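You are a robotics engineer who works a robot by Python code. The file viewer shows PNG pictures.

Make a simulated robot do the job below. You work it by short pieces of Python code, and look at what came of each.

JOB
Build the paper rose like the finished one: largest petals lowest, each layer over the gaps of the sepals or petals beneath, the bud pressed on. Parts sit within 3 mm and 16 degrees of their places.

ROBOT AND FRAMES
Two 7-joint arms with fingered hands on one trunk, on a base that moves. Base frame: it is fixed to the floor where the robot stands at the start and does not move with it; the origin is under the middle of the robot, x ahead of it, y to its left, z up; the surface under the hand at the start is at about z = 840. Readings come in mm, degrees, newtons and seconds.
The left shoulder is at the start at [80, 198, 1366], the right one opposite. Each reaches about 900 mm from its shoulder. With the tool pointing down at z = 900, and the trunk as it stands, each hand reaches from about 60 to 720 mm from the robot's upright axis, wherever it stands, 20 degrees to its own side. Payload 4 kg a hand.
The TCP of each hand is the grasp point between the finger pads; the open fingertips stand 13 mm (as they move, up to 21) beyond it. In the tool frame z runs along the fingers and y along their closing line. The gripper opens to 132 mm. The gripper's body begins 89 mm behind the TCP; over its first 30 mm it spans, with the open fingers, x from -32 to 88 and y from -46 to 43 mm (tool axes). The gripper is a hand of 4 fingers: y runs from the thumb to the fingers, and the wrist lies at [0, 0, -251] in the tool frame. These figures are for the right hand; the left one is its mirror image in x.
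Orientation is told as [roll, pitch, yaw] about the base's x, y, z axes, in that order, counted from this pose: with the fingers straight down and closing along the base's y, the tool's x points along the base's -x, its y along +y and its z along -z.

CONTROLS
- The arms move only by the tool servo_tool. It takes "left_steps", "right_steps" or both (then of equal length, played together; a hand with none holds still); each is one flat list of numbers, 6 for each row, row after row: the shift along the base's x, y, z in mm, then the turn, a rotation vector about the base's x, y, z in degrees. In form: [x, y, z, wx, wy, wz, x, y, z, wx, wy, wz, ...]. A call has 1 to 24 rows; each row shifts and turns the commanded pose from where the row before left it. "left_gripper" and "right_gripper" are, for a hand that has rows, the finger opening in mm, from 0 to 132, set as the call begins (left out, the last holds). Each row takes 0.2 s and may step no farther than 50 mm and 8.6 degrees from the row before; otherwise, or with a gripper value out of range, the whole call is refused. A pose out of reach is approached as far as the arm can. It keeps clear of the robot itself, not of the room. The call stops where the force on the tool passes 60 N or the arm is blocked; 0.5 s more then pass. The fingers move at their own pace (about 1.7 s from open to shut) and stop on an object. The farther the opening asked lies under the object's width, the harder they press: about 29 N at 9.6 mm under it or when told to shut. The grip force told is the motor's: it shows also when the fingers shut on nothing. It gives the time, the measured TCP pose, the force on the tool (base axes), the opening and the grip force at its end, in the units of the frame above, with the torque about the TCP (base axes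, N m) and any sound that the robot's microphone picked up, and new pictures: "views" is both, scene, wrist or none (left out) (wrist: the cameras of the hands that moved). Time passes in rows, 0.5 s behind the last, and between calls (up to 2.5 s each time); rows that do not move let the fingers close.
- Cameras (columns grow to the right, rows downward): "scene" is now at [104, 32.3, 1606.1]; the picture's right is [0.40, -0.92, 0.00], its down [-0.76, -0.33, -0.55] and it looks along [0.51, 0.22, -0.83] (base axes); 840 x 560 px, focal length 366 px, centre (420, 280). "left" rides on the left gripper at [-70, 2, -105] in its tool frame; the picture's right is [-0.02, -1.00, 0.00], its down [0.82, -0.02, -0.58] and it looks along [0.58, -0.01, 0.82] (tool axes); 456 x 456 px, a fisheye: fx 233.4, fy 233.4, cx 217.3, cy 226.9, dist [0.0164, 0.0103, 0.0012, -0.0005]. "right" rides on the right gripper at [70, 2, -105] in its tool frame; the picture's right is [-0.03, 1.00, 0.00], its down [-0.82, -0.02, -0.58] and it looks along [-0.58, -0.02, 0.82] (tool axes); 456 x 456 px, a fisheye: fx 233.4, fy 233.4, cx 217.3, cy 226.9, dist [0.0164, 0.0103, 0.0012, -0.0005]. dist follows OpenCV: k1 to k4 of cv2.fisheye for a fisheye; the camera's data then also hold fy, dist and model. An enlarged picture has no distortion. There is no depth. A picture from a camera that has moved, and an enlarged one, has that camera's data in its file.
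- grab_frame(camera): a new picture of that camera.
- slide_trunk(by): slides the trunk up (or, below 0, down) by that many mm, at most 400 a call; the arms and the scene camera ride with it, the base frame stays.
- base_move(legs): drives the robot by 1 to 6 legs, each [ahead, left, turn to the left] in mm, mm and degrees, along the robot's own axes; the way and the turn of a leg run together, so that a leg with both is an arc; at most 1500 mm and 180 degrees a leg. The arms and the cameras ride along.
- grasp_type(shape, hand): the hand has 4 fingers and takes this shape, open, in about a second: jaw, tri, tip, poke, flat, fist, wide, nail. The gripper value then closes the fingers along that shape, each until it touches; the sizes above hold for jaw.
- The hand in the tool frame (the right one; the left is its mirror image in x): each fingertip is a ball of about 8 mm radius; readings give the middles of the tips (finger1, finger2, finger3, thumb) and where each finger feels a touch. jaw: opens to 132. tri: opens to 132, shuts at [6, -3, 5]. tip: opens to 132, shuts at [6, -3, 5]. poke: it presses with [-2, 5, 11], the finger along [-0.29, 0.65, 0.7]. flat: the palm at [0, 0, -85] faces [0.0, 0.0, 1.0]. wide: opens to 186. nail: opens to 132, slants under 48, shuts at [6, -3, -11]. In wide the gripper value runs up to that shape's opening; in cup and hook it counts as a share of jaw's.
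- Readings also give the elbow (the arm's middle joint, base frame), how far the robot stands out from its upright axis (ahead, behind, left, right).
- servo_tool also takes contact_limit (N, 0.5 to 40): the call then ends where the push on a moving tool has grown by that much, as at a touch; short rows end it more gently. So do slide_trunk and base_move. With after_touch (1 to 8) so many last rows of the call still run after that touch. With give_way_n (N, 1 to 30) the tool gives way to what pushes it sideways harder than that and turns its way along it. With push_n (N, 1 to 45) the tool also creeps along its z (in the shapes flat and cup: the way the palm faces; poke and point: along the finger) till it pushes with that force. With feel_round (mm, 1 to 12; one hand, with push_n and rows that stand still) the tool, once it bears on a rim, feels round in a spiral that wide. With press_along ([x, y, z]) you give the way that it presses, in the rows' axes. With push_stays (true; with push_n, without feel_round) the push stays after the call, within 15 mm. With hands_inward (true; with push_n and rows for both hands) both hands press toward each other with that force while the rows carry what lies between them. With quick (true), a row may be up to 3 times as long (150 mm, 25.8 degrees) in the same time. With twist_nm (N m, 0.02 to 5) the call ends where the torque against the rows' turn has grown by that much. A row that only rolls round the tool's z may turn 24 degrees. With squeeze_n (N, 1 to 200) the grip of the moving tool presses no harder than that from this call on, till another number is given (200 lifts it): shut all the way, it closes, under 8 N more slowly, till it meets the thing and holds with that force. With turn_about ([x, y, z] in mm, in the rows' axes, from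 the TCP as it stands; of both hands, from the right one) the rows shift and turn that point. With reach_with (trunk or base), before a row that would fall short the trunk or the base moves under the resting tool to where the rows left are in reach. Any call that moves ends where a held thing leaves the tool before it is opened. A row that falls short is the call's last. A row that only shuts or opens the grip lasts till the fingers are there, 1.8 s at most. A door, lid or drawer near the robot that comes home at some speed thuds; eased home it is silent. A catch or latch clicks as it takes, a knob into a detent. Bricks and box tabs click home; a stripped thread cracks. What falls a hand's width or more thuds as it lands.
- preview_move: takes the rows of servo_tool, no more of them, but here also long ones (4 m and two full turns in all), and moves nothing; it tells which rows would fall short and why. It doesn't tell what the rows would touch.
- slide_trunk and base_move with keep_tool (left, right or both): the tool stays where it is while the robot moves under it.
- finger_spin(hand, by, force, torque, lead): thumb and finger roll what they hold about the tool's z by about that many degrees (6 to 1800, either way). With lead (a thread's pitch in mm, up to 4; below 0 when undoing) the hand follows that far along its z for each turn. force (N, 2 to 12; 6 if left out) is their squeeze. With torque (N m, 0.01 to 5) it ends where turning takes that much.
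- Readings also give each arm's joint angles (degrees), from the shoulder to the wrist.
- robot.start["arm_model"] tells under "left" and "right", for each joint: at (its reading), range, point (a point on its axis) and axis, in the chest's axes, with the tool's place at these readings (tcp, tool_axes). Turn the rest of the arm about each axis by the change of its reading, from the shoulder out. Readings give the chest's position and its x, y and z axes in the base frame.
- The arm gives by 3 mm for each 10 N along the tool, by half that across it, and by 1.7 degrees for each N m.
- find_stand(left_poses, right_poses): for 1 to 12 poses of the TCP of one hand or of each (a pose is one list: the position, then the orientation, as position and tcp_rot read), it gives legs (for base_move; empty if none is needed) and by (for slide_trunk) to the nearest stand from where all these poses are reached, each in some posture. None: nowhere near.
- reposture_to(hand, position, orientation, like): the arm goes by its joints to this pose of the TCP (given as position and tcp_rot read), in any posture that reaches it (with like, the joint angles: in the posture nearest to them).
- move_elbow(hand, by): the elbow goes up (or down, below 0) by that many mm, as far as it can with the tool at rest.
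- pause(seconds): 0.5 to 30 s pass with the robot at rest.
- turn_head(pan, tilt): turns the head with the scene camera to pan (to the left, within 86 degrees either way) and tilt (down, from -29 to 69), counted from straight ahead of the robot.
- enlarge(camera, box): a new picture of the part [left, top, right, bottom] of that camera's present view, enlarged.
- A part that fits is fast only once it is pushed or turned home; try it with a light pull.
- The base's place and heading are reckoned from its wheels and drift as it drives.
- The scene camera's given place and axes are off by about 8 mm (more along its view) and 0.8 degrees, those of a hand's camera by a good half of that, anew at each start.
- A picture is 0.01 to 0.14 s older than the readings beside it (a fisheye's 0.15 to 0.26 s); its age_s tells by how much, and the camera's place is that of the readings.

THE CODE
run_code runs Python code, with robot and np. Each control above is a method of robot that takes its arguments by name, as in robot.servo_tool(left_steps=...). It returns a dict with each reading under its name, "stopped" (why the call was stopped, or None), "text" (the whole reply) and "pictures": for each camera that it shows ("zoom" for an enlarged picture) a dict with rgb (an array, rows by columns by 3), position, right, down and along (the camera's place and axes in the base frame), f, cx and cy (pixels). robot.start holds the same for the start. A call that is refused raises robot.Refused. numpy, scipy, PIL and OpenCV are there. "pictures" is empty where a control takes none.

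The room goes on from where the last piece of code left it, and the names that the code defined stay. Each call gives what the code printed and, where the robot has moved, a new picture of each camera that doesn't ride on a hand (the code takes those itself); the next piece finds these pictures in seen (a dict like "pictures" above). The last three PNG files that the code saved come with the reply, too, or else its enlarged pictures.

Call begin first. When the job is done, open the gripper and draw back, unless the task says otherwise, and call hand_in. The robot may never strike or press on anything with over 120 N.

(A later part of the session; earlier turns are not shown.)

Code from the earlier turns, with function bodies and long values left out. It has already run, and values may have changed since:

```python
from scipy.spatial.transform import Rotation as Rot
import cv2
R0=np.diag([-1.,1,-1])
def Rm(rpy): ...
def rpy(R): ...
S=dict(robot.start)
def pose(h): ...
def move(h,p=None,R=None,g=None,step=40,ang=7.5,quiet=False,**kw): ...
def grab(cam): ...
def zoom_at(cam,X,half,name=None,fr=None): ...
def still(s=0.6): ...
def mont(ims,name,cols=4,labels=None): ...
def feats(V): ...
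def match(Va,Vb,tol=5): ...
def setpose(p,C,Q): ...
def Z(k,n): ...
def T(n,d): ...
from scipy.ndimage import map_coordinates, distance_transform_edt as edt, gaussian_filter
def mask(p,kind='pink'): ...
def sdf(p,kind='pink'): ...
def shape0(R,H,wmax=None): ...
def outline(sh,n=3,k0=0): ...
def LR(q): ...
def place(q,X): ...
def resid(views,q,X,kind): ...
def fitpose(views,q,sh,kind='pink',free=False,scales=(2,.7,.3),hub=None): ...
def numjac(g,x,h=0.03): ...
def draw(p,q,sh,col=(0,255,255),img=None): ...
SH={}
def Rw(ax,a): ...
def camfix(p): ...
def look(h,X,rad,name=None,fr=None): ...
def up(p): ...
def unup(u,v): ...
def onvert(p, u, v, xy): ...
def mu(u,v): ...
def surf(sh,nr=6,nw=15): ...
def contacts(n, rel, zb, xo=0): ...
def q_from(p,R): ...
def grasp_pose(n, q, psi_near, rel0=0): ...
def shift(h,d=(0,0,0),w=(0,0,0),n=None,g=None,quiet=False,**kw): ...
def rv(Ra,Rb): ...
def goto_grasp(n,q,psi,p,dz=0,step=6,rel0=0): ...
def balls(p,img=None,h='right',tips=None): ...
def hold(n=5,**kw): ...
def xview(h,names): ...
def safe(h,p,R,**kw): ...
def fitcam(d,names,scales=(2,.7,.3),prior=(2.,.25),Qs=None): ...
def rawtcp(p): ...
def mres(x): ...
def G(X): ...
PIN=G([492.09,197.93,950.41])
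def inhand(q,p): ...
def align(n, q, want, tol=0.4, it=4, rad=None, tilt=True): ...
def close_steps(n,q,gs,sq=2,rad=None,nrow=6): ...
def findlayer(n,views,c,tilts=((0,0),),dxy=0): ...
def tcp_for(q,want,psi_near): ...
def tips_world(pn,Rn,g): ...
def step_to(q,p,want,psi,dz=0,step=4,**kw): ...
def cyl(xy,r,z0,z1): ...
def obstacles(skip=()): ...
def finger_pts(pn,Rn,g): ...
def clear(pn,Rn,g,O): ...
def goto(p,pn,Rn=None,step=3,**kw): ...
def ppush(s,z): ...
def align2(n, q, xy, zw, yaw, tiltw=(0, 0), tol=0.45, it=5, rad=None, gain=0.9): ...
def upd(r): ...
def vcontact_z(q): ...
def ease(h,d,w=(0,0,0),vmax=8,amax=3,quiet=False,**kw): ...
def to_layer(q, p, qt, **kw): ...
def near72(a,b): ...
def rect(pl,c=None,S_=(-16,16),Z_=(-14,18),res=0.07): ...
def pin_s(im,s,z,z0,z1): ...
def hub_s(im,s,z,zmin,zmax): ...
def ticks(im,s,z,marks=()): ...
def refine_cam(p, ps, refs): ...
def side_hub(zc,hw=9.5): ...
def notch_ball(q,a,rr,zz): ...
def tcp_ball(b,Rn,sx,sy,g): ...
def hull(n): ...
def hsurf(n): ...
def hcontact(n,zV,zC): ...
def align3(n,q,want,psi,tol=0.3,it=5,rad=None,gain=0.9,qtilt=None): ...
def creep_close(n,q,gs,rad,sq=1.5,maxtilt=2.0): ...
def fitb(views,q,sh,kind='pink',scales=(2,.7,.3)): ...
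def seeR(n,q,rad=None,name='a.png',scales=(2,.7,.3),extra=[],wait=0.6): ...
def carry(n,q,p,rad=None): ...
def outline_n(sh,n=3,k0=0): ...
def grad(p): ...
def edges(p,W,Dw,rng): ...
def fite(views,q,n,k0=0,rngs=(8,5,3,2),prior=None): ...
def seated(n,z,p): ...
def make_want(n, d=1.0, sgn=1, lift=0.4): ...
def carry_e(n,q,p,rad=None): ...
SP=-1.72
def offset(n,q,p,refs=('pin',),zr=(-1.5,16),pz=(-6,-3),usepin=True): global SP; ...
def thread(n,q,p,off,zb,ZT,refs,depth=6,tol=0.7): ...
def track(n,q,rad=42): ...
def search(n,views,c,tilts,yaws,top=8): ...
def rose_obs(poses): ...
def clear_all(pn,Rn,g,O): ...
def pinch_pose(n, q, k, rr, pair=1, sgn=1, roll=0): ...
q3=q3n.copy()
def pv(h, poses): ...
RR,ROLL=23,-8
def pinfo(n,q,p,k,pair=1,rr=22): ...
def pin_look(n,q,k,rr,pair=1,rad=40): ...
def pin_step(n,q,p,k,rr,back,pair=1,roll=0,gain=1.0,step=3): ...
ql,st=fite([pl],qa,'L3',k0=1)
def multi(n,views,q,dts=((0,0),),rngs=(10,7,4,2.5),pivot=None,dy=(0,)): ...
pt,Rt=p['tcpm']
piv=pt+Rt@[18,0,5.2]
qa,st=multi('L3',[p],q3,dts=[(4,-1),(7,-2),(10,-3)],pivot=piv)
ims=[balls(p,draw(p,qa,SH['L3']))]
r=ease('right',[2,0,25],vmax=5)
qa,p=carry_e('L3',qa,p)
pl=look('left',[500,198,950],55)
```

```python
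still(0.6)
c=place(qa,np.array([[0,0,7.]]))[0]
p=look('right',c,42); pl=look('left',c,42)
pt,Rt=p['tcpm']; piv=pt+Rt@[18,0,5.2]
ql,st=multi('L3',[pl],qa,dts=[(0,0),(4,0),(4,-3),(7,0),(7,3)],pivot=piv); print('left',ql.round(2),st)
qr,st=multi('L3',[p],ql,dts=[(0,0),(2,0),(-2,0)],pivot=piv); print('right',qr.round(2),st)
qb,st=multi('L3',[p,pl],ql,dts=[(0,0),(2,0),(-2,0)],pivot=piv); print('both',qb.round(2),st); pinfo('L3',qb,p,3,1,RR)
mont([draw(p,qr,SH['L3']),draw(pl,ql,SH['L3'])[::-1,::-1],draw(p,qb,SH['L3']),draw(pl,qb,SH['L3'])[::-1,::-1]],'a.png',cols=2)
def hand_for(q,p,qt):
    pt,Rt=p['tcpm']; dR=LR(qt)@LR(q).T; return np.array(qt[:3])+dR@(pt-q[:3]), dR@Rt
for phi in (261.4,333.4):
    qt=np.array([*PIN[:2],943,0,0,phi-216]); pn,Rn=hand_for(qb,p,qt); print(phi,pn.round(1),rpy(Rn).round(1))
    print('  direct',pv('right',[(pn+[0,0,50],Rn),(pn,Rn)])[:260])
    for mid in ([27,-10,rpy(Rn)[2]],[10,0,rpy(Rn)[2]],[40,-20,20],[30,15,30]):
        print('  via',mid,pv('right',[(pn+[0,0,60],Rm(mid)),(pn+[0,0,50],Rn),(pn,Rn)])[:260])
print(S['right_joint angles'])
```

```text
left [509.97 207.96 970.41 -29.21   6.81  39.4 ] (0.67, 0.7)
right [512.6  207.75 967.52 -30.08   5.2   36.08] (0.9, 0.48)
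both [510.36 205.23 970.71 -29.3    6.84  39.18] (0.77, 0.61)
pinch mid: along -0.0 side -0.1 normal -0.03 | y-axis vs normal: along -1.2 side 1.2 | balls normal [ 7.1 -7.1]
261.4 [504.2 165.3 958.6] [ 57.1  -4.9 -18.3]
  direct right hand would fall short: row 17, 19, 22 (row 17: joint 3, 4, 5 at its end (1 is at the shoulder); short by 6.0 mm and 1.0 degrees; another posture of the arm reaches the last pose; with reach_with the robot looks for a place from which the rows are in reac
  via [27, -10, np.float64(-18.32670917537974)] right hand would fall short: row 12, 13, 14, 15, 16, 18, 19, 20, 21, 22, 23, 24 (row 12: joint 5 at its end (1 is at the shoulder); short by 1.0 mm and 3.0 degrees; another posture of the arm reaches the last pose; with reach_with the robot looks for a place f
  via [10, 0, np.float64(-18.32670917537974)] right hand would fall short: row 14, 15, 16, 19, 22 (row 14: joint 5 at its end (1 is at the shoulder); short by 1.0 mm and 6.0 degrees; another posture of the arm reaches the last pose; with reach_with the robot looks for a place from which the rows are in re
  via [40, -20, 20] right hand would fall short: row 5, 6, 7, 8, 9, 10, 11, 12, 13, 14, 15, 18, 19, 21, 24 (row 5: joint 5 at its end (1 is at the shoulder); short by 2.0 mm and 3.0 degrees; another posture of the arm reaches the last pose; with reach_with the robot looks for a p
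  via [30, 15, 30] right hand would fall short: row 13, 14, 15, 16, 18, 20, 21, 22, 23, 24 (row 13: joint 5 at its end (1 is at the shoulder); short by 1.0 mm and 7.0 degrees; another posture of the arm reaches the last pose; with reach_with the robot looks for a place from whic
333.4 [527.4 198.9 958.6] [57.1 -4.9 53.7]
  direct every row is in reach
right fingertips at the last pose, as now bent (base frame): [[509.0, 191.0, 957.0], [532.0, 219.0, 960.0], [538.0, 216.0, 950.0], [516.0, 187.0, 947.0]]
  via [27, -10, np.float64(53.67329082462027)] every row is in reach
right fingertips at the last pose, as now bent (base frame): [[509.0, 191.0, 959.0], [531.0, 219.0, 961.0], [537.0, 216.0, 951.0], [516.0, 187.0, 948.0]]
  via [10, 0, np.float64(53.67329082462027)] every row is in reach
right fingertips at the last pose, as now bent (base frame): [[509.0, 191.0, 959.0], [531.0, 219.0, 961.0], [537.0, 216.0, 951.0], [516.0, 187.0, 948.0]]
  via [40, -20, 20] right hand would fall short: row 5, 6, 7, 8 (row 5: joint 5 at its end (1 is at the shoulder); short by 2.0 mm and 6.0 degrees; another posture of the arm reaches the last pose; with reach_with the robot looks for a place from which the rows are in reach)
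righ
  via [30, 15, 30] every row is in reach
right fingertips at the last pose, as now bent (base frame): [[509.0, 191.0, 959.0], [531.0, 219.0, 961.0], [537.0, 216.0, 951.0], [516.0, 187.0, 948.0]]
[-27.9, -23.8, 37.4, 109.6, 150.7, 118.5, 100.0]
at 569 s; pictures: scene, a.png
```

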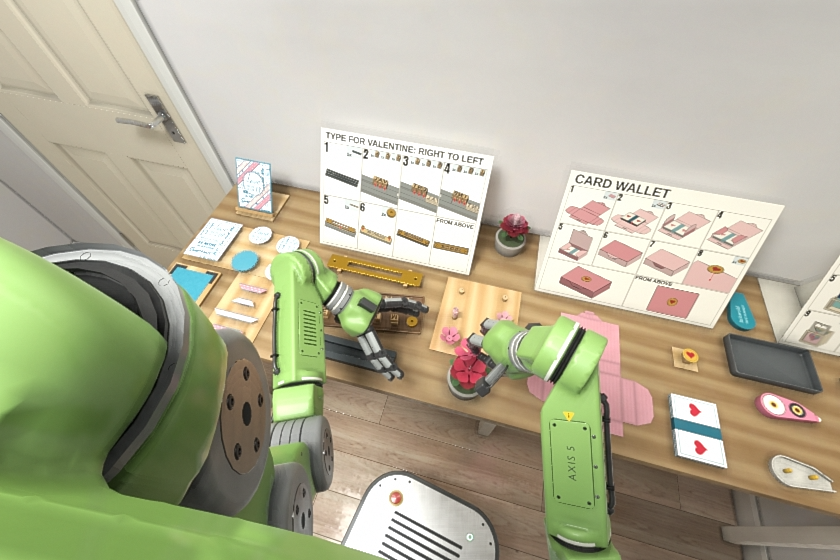

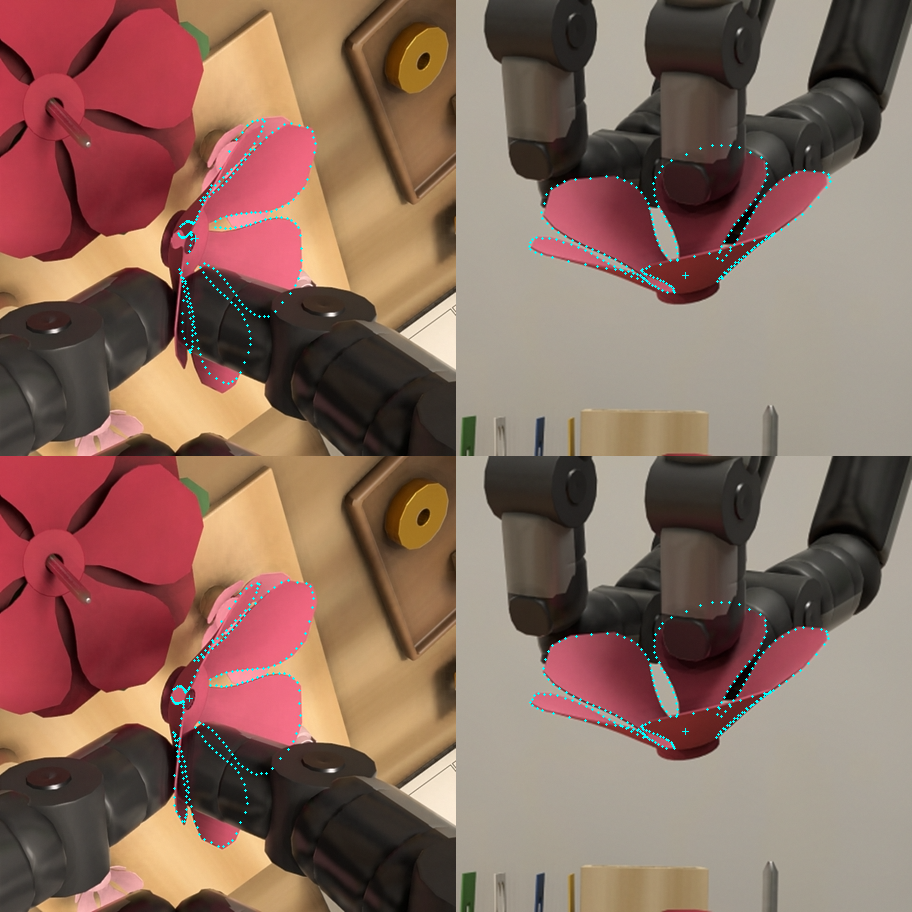

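```python
qa=qb.copy(); p0=p
qt=np.array([*PIN[:2],943,0,0,333.4-216]); pn,Rn=hand_for(qa,p,qt)
r=move('right',pn+[0,0,60],Rm([25,-5,rpy(Rn)[2]]),step=6,ang=4); print(S.get('right_touch'),S['right_joint angles'])
if not r['stopped']:
    r=move('right',pn+[0,0,42],Rn,step=5,ang=3); print(S.get('right_touch'),S['right_joint angles'],S['right_elbow'])
def two(n,q,p,rad=42,ih=None):
    ih=inhand(q,p) if ih is None else ih
    still(0.7); pt,Rt=pose('right'); qq=q_from(pt+Rt@R0@ih[:3],Rt@R0@LR(ih)); c=place(qq,np.array([[0,0,4.]]))[0]
    p=look('right',c,rad); pl=look('left',c,rad); pt,Rt=p['tcpm']; qq=q_from(pt+Rt@R0@ih[:3],Rt@R0@LR(ih))
    q2,st=fite([p,pl],qq,n,k0=1,rngs=(9,6,4,2.5)); print('pred',qq.round(2),'fit',q2.round(2),st,S.get('right_touch'),S['right_mean force'])
    p['over']=draw(p,q2,SH[n]); pl['over']=draw(pl,q2,SH[n])[::-1,::-1]; return q2,p,pl
qa,p,pl=two('L3',qa,p0); pinfo('L3',qa,p,3,1,RR)
mont([p['over'],pl['over'],grab('right')['rgb']],'a.png',cols=3)
```

```text
right [528.2, 200.0, 1017.3] [25.2, -5.3, 53.9] F [0.4, 0.1, -0.3] w 0.3 gf 3.0 stop None t 573.5
[[18.3, 0.5, 4.3], None, None, [17.7, -1.0, 6.0]] [-21.6, -8.4, 68.0, 51.0, 134.9, 161.8, -4.2]
right [529.3, 197.1, 1000.9] [57.0, -4.5, 53.8] F [0.4, 0.2, 0.1] w 0.3 gf 2.8 stop None t 576.2
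[[17.7, -0.2, 5.4], None, None, [18.1, -1.4, 4.4]] [-12.1, 12.6, 56.3, 16.3, 152.9, 165.1, -18.5] [394.3, 0.4, 1201.2]
pred [494.02 196.73 985.    -0.4    0.13 117.47] fit [495.05 195.04 986.42   0.28   1.96 117.13] (1.1, 0.42) [[17.9, 0.2, 5.0], None, None, [18.1, -1.5, 4.7]] [0.16, -0.06, 0.25]
pinch mid: along -1.5 side 0.6 normal -0.09 | y-axis vs normal: along -3.1 side 0.9 | balls normal [ 7.  -7.2]
at 577 s; pictures: scene, a.png
```

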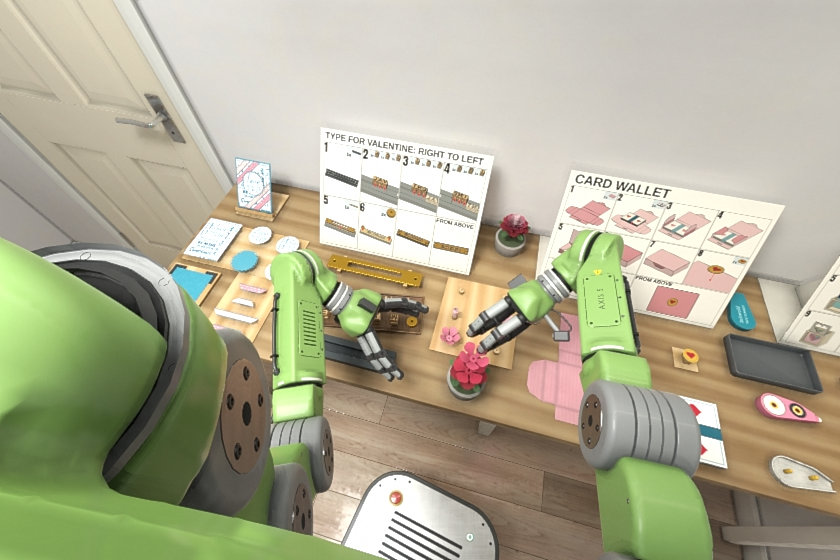

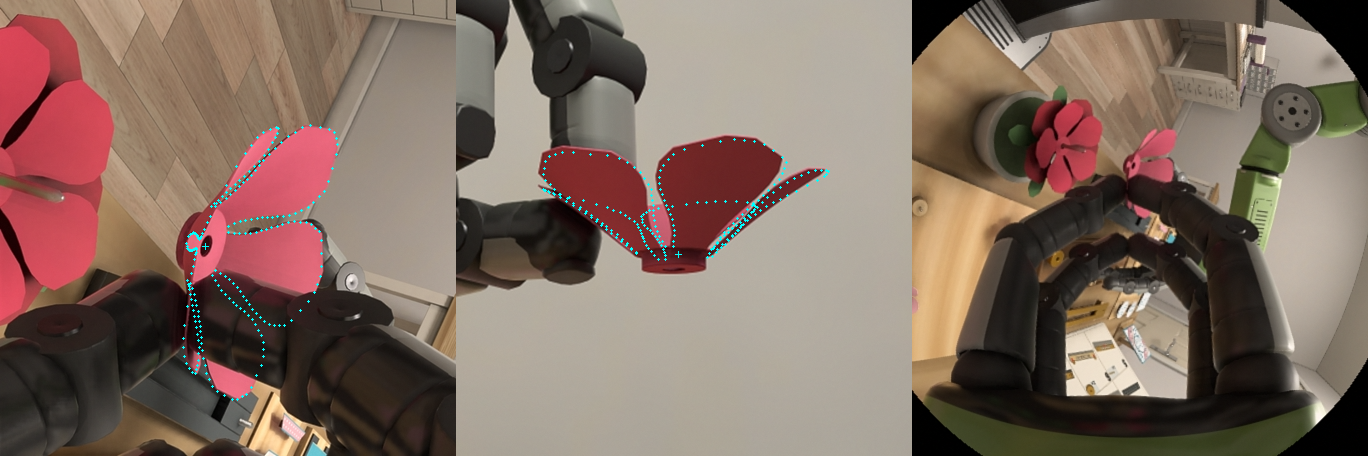

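```python
ih3=inhand(qa,p)
d=np.array([PIN[0],PIN[1],947.7+3.6+8])-qa[:3]; print(d)
r=ease('right',d,vmax=3); print(S['right_joint angles'])
def views3(c=None,rad=20):
    still(0.7); c=PIN+[0,0,2] if c is None else c
    pr=look('right',c,rad); pl=look('left',c,rad); ps=zoom_at('scene',c,24,None,grab('scene'))
    return pr,pl,ps
pr,pl,ps=views3()
a,s,z,e1=rect(pl); b,s,z,e2=rect(pr); print(pr['position'],pl['position'],ps['position'],e1,e2)
mont([ticks(a,s,z),ticks(b,s,z),ps['rgb']],'a.png',cols=3)
```

```text
[ -2.307966     2.98969827 -27.12108739]
right [524.3, 200.8, 973.6] [57.0, -4.4, 53.7] F [-0.5, -0.4, 0.2] w 0.3 gf 2.6 stop None t 580.1
[-12.5, 13.4, 48.5, 22.0, 157.0, 160.2, -14.7]
[ 546.98336673   91.49881542 1024.79377119] [479.40289995 452.77754913 948.33960589] [ 216.9  185.5 1631.2] [-0.99863162 -0.05229616  0.        ] [0.89114511 0.45371841 0.        ]
at 581 s; pictures: scene
```

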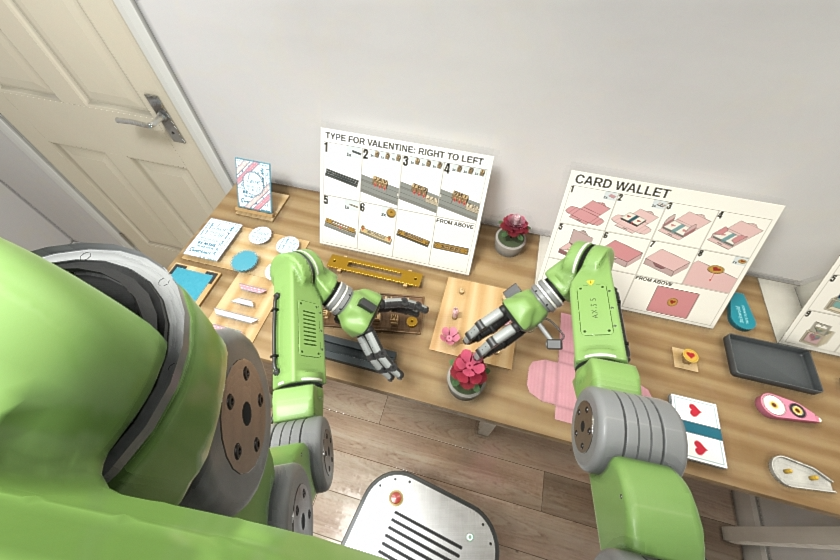

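```python
mont([ticks(a,s,z),ticks(b,s,z),ps['rgb']],'b.png',cols=3); print(a.shape,b.shape,ps['rgb'].shape)
```

```text
(458, 458, 3) (458, 458, 3) (560, 840, 3)
at 581 s; pictures: none, as the robot has not moved
```

```python
import os
print(os.getcwd(),os.path.getsize('b.png'))
def sq(p): 
    im=p['rgb']; H,W=im.shape[:2]; m=min(H,W); return cv2.resize(im[(H-m)//2:(H+m)//2,(W-m)//2:(W+m)//2],(458,458),interpolation=cv2.INTER_AREA)
mont([ticks(a,s,z),ticks(b,s,z),sq(ps)],'a.png',cols=3)
```

```text
/workdir/runs/start0 931894
at 581 s; pictures: a.png
```

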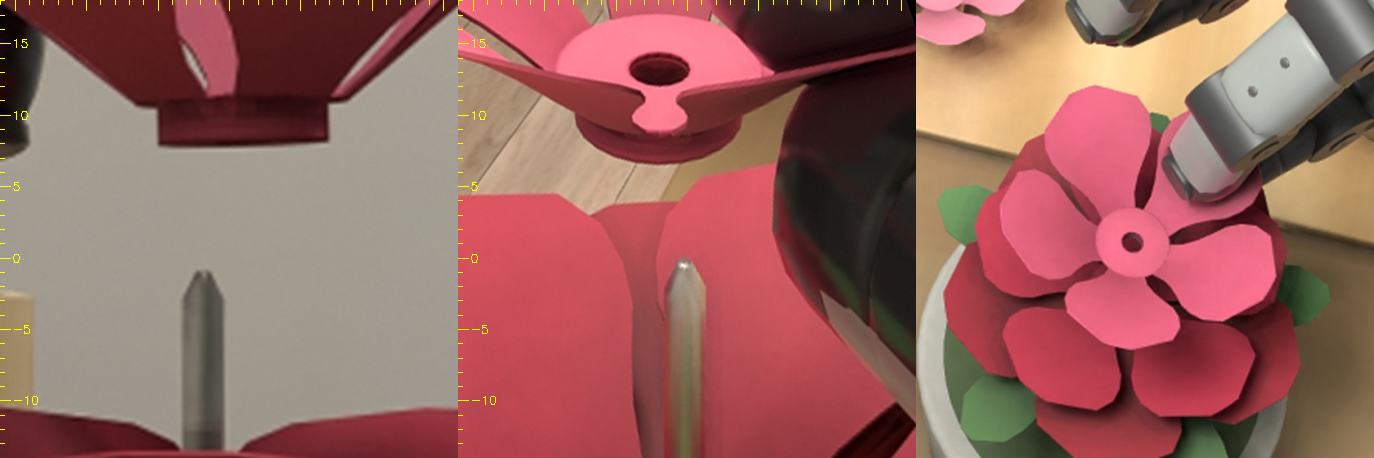

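```python
from scipy import ndimage as ndi
def hole_s(im,s,z,zc,sc=0,w=4):
    I=gaussian_filter(im[...,0].astype(float),1); box=(abs(z-zc)<w)[:,None]&(abs(s-sc)<w+1)[None]
    hi=np.percentile(I[box],80); lo=I[box].min(); m=(I<lo+0.5*(hi-lo))&box
    lab,k=ndi.label(m); best=None
    for i in range(1,k+1):
        yy,xx=np.where(lab==i); W=np.ptp(s[xx]); e=abs(W-4.2)+0.3*abs(z[yy].mean()-zc)+0.3*abs(s[xx].mean()-sc)
        if len(yy)>100 and (best is None or e<best[0]): best=(e,(s[xx].min()+s[xx].max())/2,(z[yy].min()+z[yy].max())/2,W)
    return best[1:] if best else (np.nan,)*3
ZTIP=-0.85
def off2(zr=(-1,16),pzl=(-7,-3.5),pzr=(-11,-6),usepin=True,scene=False):
    global SP
    still(0.7); pr=look('right',PIN+[0,0,2],20); pl=look('left',PIN+[0,0,2],20)
    A,s,z,e1=rect(pl); B,s,z,e2=rect(pr)
    if usepin: SP=pin_s(A,s,z,*pzl)
    try: sh,w,zb=hub_s(A,s,z,*zr)
    except Exception: sh=w=zb=np.nan
    sp2=pin_s(B,s,z,*pzr); hs,hz,hw=hole_s(B,s,z,(zb if zb==zb else 0)-ZTIP+3.8,sp2)
    off=np.linalg.solve([e1[:2],e2[:2]],[sh-SP,hs-sp2])
    print(f'L pin {SP:.2f} hub {sh:.2f} w {w:.1f} gap {zb-ZTIP:.2f} | R pin {sp2:.2f} hole {hs:.2f},{hz:.2f} w {hw:.1f} | lat {sh-SP:.2f} {hs-sp2:.2f} off {off.round(2)} F {S["right_mean force"]} tcp {S["right_position"]}')
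    mk=lambda L:[(x,c) for x,c in L if x==x]
    ims=[ticks(A,s,z,mk([(SP,(0,255,0)),(sh,(0,255,255))])),ticks(B,s,z,mk([(sp2,(0,255,0)),(hs,(0,255,255))]))]
    if scene: ims.append(sq(zoom_at('scene',PIN,24,None,grab('scene'))))
    return off,zb-ZTIP,ims
off,gap,ims=off2()
shift('right',[-off[0]*.85,-off[1]*.7,-(gap-4.5)],n=4,quiet=True)
off,gap,im2=off2()
mont(ims+im2,'a.png',cols=2)
```

```text
L pin -1.86 hub 1.06 w 11.8 gap 8.84 | R pin -2.42 hole -2.00,13.10 w 4.1 | lat 2.92 0.42 off [-3.32  7.45] F [0.07, 0.14, -0.05] tcp [524.5, 201.6, 974.3]
L pin -1.72 hub -0.84 w 11.6 gap 3.73 | R pin -2.49 hole -2.31,5.40 w 4.3 | lat 0.88 0.18 off [-1.    2.37] F [-0.09, -0.27, 0.02] tcp [525.8, 197.3, 968.6]
at 584 s; pictures: scene, a.png
```

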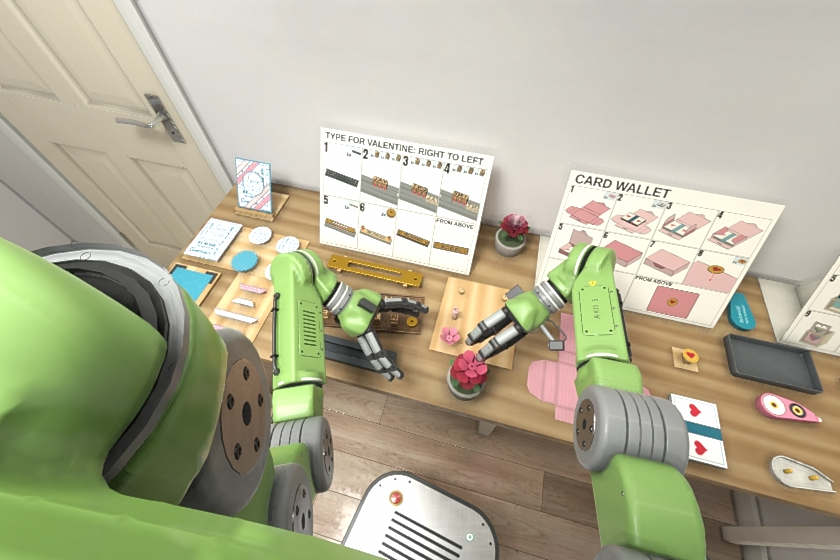

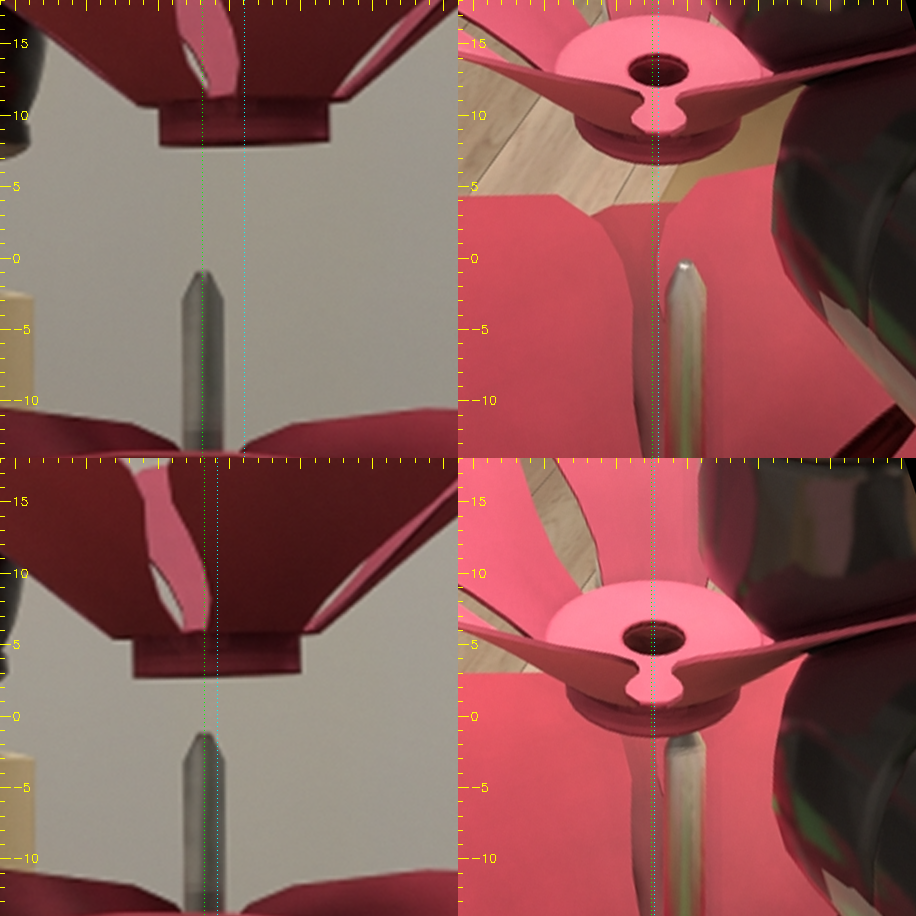

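```python
def pin_c(im,s,z,z0,z1,sc=0):
    I=im[(z>z0)&(z<z1)].astype(float).mean(0); f=I[:,1]/(I[:,0]+1); ok=abs(s-sc)<4
    base=np.median(f[abs(s-sc)<6]); top=f[ok].max(); m=ok&(f>base+0.35*(top-base)); lab,k=ndi.label(m); i=lab[np.argmax(f*ok)]; return (s[lab==i].min()+s[lab==i].max())/2
def off2(zr=(-1,16),pzl=(-7,-3.5),pzr=(-10,-5.5),usepin=True,scene=False):
    global SP
    still(0.7); pr=look('right',PIN+[0,0,2],20); pl=look('left',PIN+[0,0,2],20)
    A,s,z,e1=rect(pl); B,s,z,e2=rect(pr)
    if usepin: SP=pin_s(A,s,z,*pzl)
    try: sh,w,zb=hub_s(A,s,z,*zr)
    except Exception: sh=w=zb=np.nan
    sp2=pin_c(B,s,z,*pzr); hs,hz,hw=hole_s(B,s,z,(zb if zb==zb else 0)-ZTIP+3.3,sp2)
    off=np.linalg.solve([e1[:2],e2[:2]],[sh-SP,hs-sp2])
    v=PIN-pr['position']; te=-v[2]/np.hypot(*v[:2]); dep=(hz+0.2-(zb-ZTIP+3.45))/te; u=v[:2]/np.hypot(*v[:2])
    print(f'L pin {SP:.2f} hub {sh:.2f} w {w:.1f} gap {zb-ZTIP:.2f} | R pin {sp2:.2f} hole {hs:.2f},{hz:.2f} w {hw:.1f} | lat {sh-SP:.2f} {hs-sp2:.2f} off {off.round(2)} depth {dep:.2f} vs {off@u:.2f} F {S["right_mean force"]} tcp {S["right_position"]}')
    mk=lambda L:[(x,c) for x,c in L if x==x]
    ims=[ticks(A,s,z,mk([(SP,(0,255,0)),(sh,(0,255,255))])),ticks(B,s,z,mk([(sp2,(0,255,0)),(hs,(0,255,255))]))]
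    if scene: ims.append(sq(zoom_at('scene',PIN,24,None,grab('scene'))))
    return off,zb-ZTIP,ims
off,gap,ims=off2()
shift('right',[-off[0]*.7,-off[1]*.7,-(gap-2.8)],n=4,quiet=True)
off,gap,im2=off2()
mont(ims+im2,'a.png',cols=2)
```

```text
L pin -1.86 hub -0.90 w 11.6 gap 3.94 | R pin -0.11 hole -2.35,5.40 w 4.3 | lat 0.96 -2.24 off [-0.78 -3.42] depth -3.10 vs -2.70 F [0.36, -0.03, 0.16] tcp [525.8, 197.3, 968.6]
L pin -1.86 hub -1.89 w 11.7 gap 3.03 | R pin 0.45 hole 0.24,4.87 w 4.2 | lat -0.04 -0.21 off [ 0.06 -0.57] depth -2.45 vs -0.53 F [0.08, 0.22, 0.21] tcp [527.2, 199.3, 966.9]
at 586 s; pictures: scene, a.png
```

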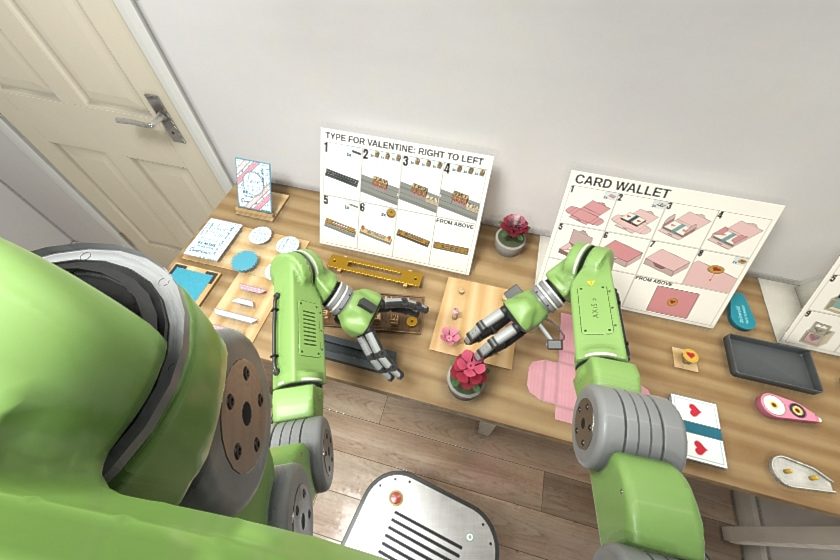

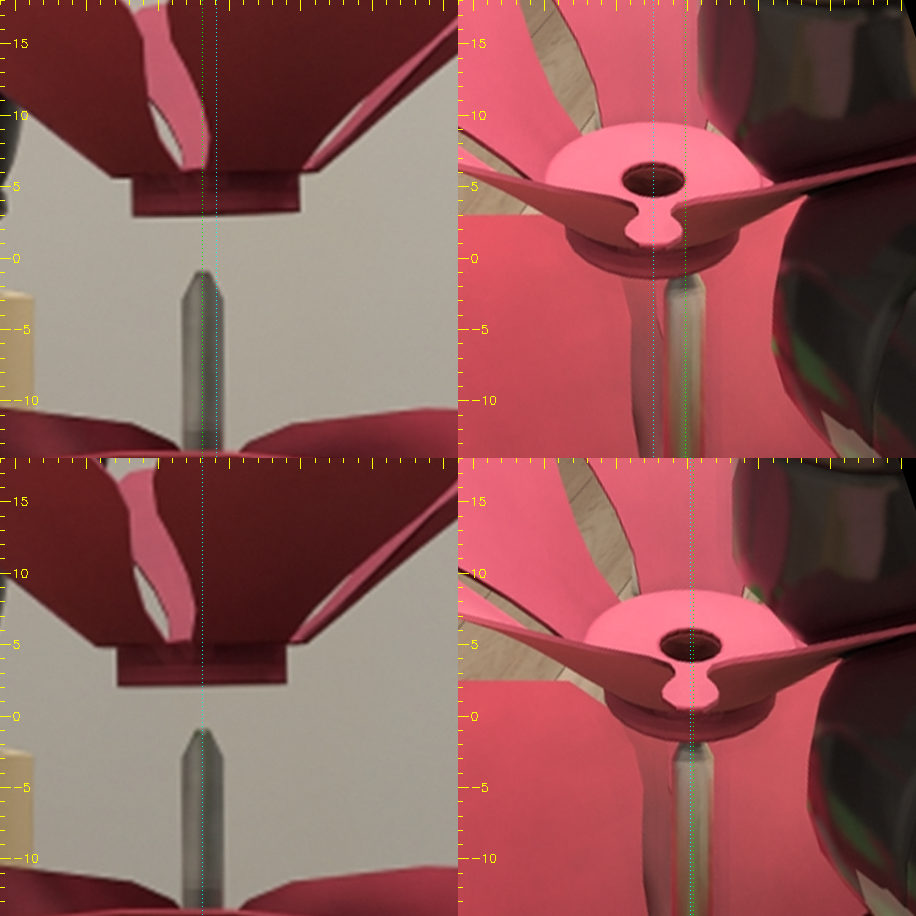

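```python
shift('right',[0,0.5,-1.7],n=3,quiet=True)
off,gap,ims=off2(scene=True)
mont(ims,'a.png',cols=3)
```

```text
L pin -1.72 hub -2.27 w 11.8 gap 1.28 | R pin 0.03 hole 3.29,1.76 w 3.4 | lat -0.56 3.26 off [0.22 6.51] depth -4.90 vs 5.64 F [-0.31, -0.06, 0.11] tcp [527.1, 199.3, 966.3]
at 588 s; pictures: scene, a.png
```

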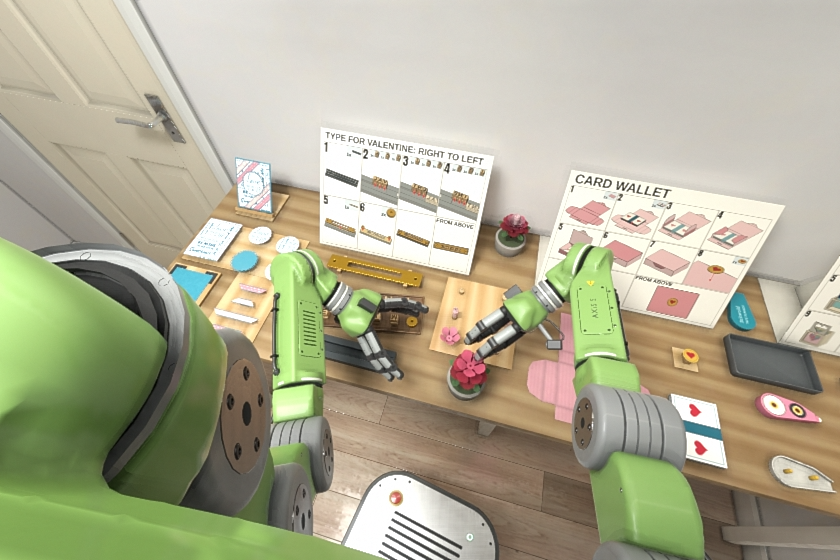

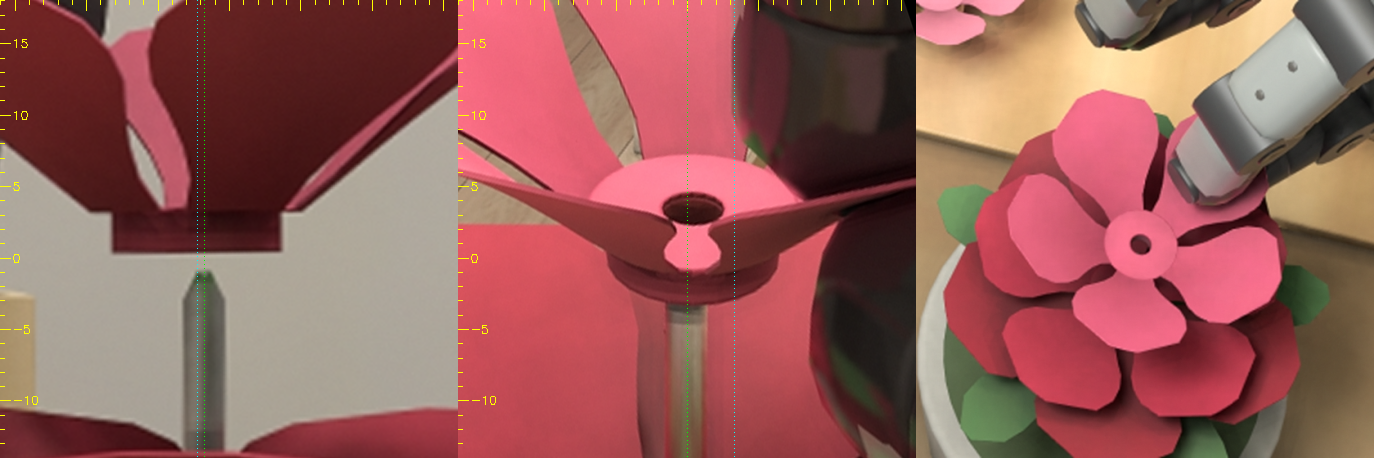

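```python
shift('right',[-0.4,0,-2.2],n=3,quiet=True)
off,gap,ims=off2(zr=(-6,10),usepin=False)
if gap<-0.2:
    shift('right',[0,0,-2.2],n=3,quiet=True)
    off,gap,im2=off2(zr=(-8,10),usepin=False); ims+=im2
mont(ims,'a.png',cols=2)
```

```text
L pin -1.72 hub -2.77 w 11.8 gap -0.89 | R pin 0.84 hole 4.41,-0.62 w 2.7 | lat -1.05 3.57 off [0.73 6.1 ] depth -5.47 vs 4.99 F [-0.07, -0.04, 0.19] tcp [528.6, 200.4, 963.1]
L pin -1.72 hub -1.16 w 11.8 gap -3.83 | R pin 0.80 hole 0.24,-1.18 w 4.2 | lat 0.56 -0.56 off [-0.55 -0.15] depth -1.13 vs 0.12 F [0.06, -0.13, -0.42] tcp [527.5, 199.9, 961.1]
at 591 s; pictures: scene, a.png
```

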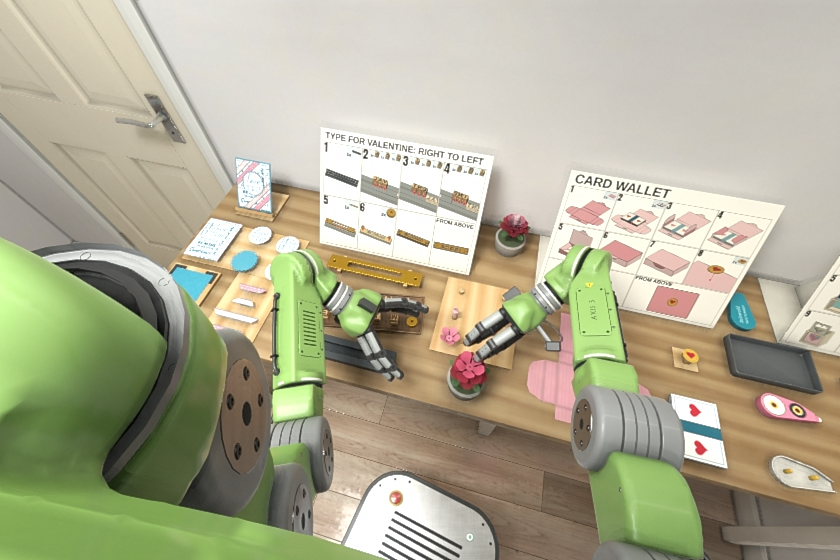

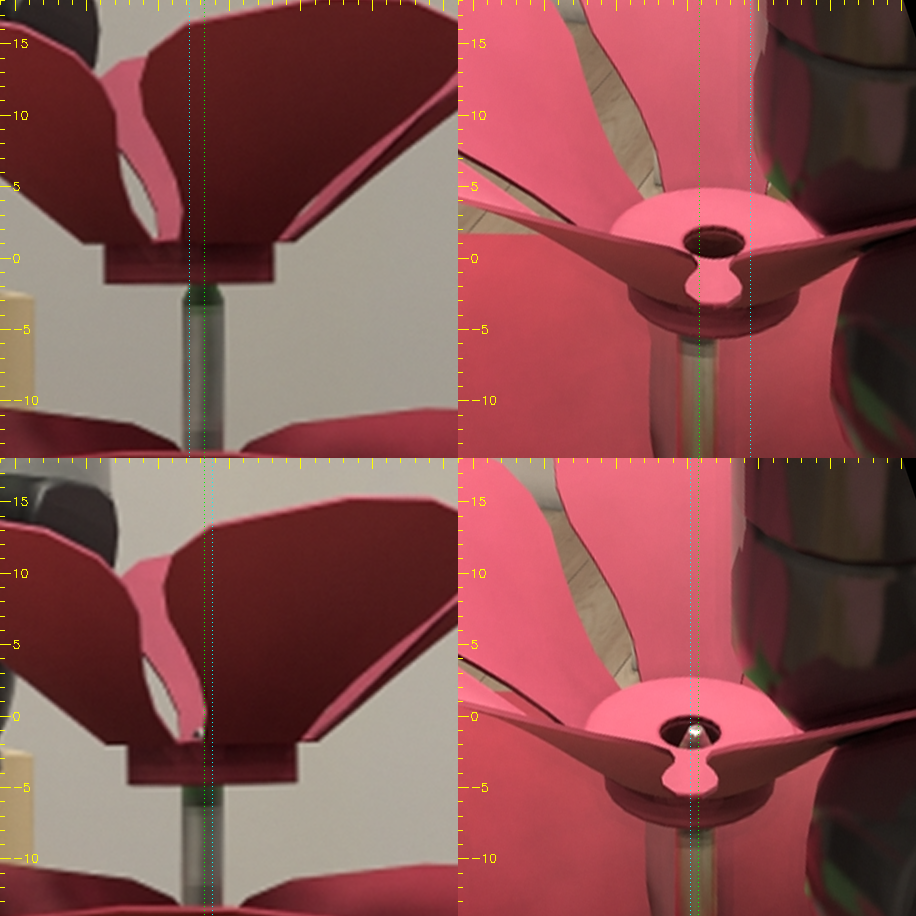

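```python
shift('right',[0.3,0,-2.8],n=3,quiet=True); still(0.5); print(S['right_mean force'],S['right_position'],S.get('right_touch'))
shift('right',[0,0,-2.5],n=3,quiet=True); still(0.6); print(S['right_mean force'],S['right_position'],S.get('right_touch'))
pr=look('right',PIN+[0,0,-8],48); pl=look('left',PIN+[8,0,-8],48)
qq,st=fite([pl],[*PIN[:2],942,0,0,117.4],'L3',k0=1); print(qq.round(2),st)
q2,st=fite([pr],[*PIN[:2],924.2,0,0,12],'L2',k0=1); print('L2',q2.round(2),st)
mont([draw(pr,q2,SH['L2']),draw(pl,qq,SH['L3'])[::-1,::-1],sq(zoom_at('scene',PIN,26,None,grab('scene')))],'a.png',cols=3)
```

```text
[-0.21, -0.25, -0.35] [527.2, 200.1, 958.1] [[18.3, 0.4, 4.6], None, None, [17.0, -1.0, 6.0]]
[0.08, -0.22, 0.22] [527.6, 199.0, 958.0] [[17.6, 1.6, 4.8], None, None, [18.0, -1.1, 6.3]]
[490.9  224.12 942.45  -2.14   1.39 111.86] (0.89, 0.54)
L2 [494.36 195.61 925.74  -0.25  -0.88  15.44] (1.02, 0.42)
at 594 s; pictures: scene, a.png
```

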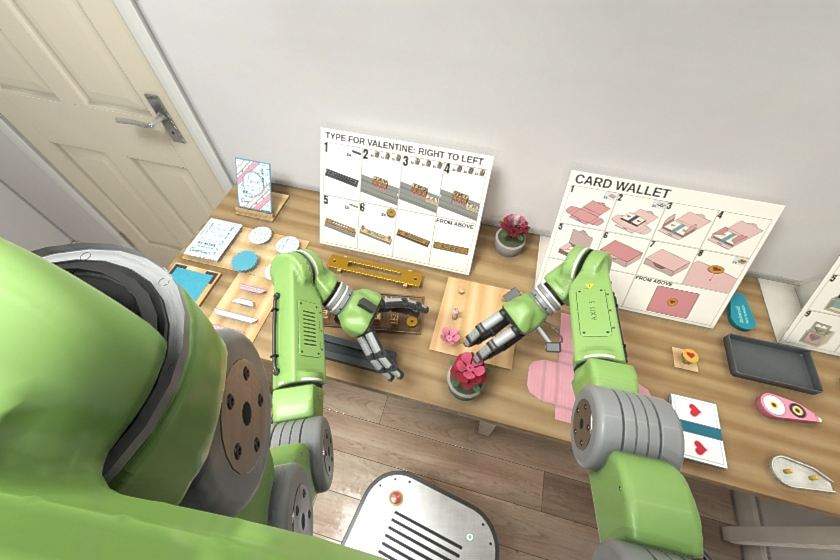

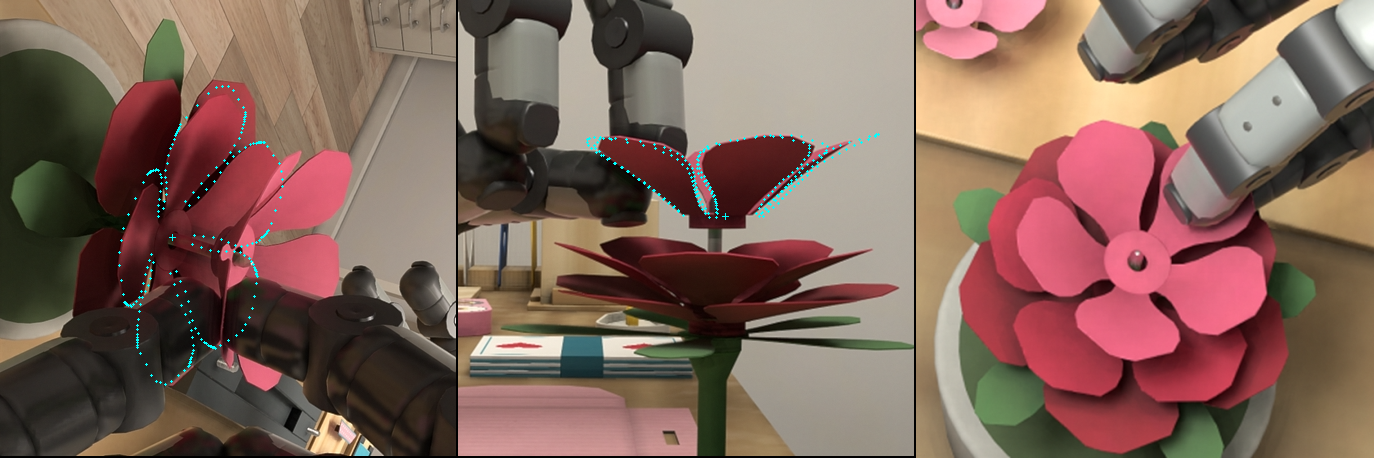

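```python
shift('right',[0,0,-2],n=3,quiet=True); still(0.5); print(S['right_mean force'],S['right_position'])
r=hold(6,right_gripper=7.0); print(r['right_grip_width'],r.get('right_touch'),r['stopped'])
L=lambda rad=45: np.ascontiguousarray(look('left',PIN+[6,0,-10],rad)['rgb'][::-1,::-1])
ims=[L()]
u=np.array([np.cos(np.radians(332)),np.sin(np.radians(332)),0.2])
r=shift('right',u*8,n=4); still(0.5); ims.append(L())
r=shift('right',u*14,n=5); still(0.5); ims.append(L())
ims.append(sq(zoom_at('scene',PIN+[0,0,-12],26,None,grab('scene'))))
mont(ims,'a.png',cols=2)
```

```text
[-0.01, 0.2, -0.21] [527.0, 199.5, 954.0]
6.2 None None
right [535.0, 196.1, 956.2] [57.0, -4.4, 53.7] F [0.2, 0.2, 0.3] w 6.2 gf 0.0 stop None t 598.2
right [546.1, 189.2, 959.0] [57.0, -4.4, 53.7] F [-0.6, 0.4, -0.1] w 5.9 gf 0.1 stop None t 600.0
at 601 s; pictures: scene, a.png
```

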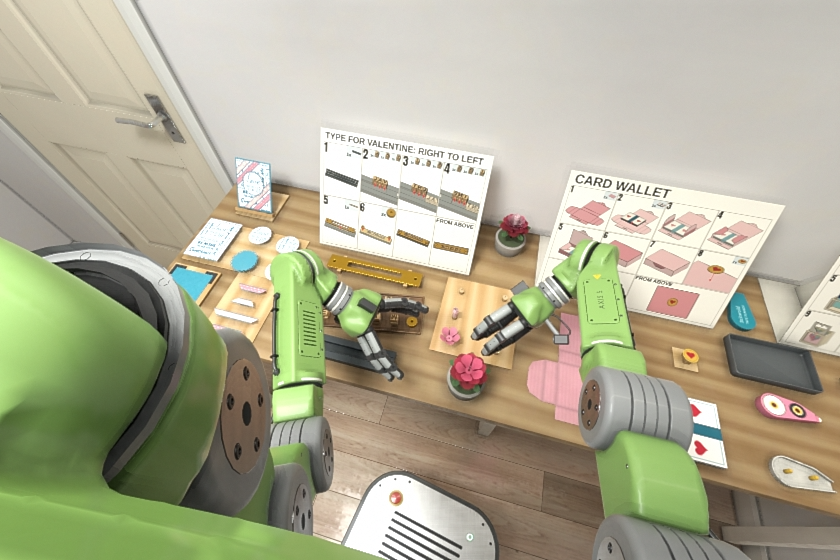

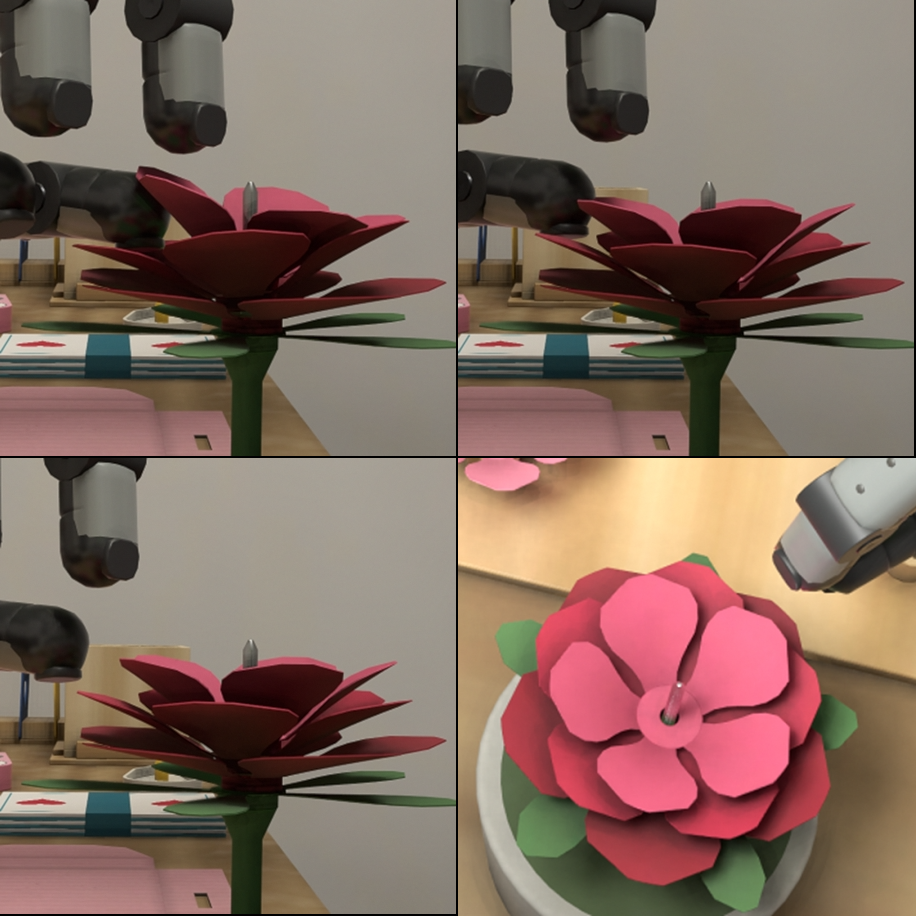

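```python
pt,Rt=pose('right')
r=move('right',pt+[10,-5,45],Rt,step=10)
print(pv('right',[(np.array([520,195,1020.]),Rm([15,0,40])),(np.array([498,204,1000.]),Rm([0,0,-8]))])[:300])
r=move('right',[520,195,1020],Rm([15,0,40]),step=10,ang=6,g=70)
r=safe('right',[498,204,1000],Rm([0,0,-8]),step=10,ang=6)
still(0.6)
pr=look('right',[*PIN[:2],930],50)
res={}
for n,zz in (('L3',928),('L2',924.2),('L1',920.6)):
    qq,st=seated(n,zz,pr); res[n]=qq; print(n,qq.round(2),st)
im=pr['rgb'].copy()
for n,c in (('L3',(0,255,255)),('L2',(0,255,0)),('L1',(255,255,0))): im=draw(pr,res[n],SH[n],c,im)
mont([im,pr['rgb']],'a.png',cols=2); print(S['right_joint angles'])
```

```text
right [558.0, 185.0, 1004.1] [57.0, -4.4, 53.7] F [0.8, 0.1, 0.1] w 5.9 gf 0.2 stop None t 602.0
every row is in reach
right fingertips at the last pose, as now bent (base frame): [[481.0, 218.0, 995.0], [517.0, 212.0, 995.0], [514.0, 190.0, 995.0], [478.0, 195.0, 994.0]]
right [518.5, 195.0, 1020.1] [14.7, -0.2, 40.1] F [-0.2, 0.5, 0.1] w 69.2 gf 0.1 stop None t 604.0
right [498.1, 202.4, 1001.5] [-0.1, 0.0, -8.3] F [1.0, -0.5, 1.1] w 69.2 gf 0.1 stop None t 606.3
L3 [491.97 197.1  927.99  -0.1    0.04  37.76] (0.34, 0.99)
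L2 [492.78 197.57 924.83  -0.29  -0.16  11.72] (0.25, 0.5)
L1 [494.73 197.43 913.78  -2.81  -9.23  45.68] (0.92, 0.31)
[-38.8, -16.3, 64.6, 69.0, 108.7, 160.9, 65.8]
at 607 s; pictures: scene, a.png
```

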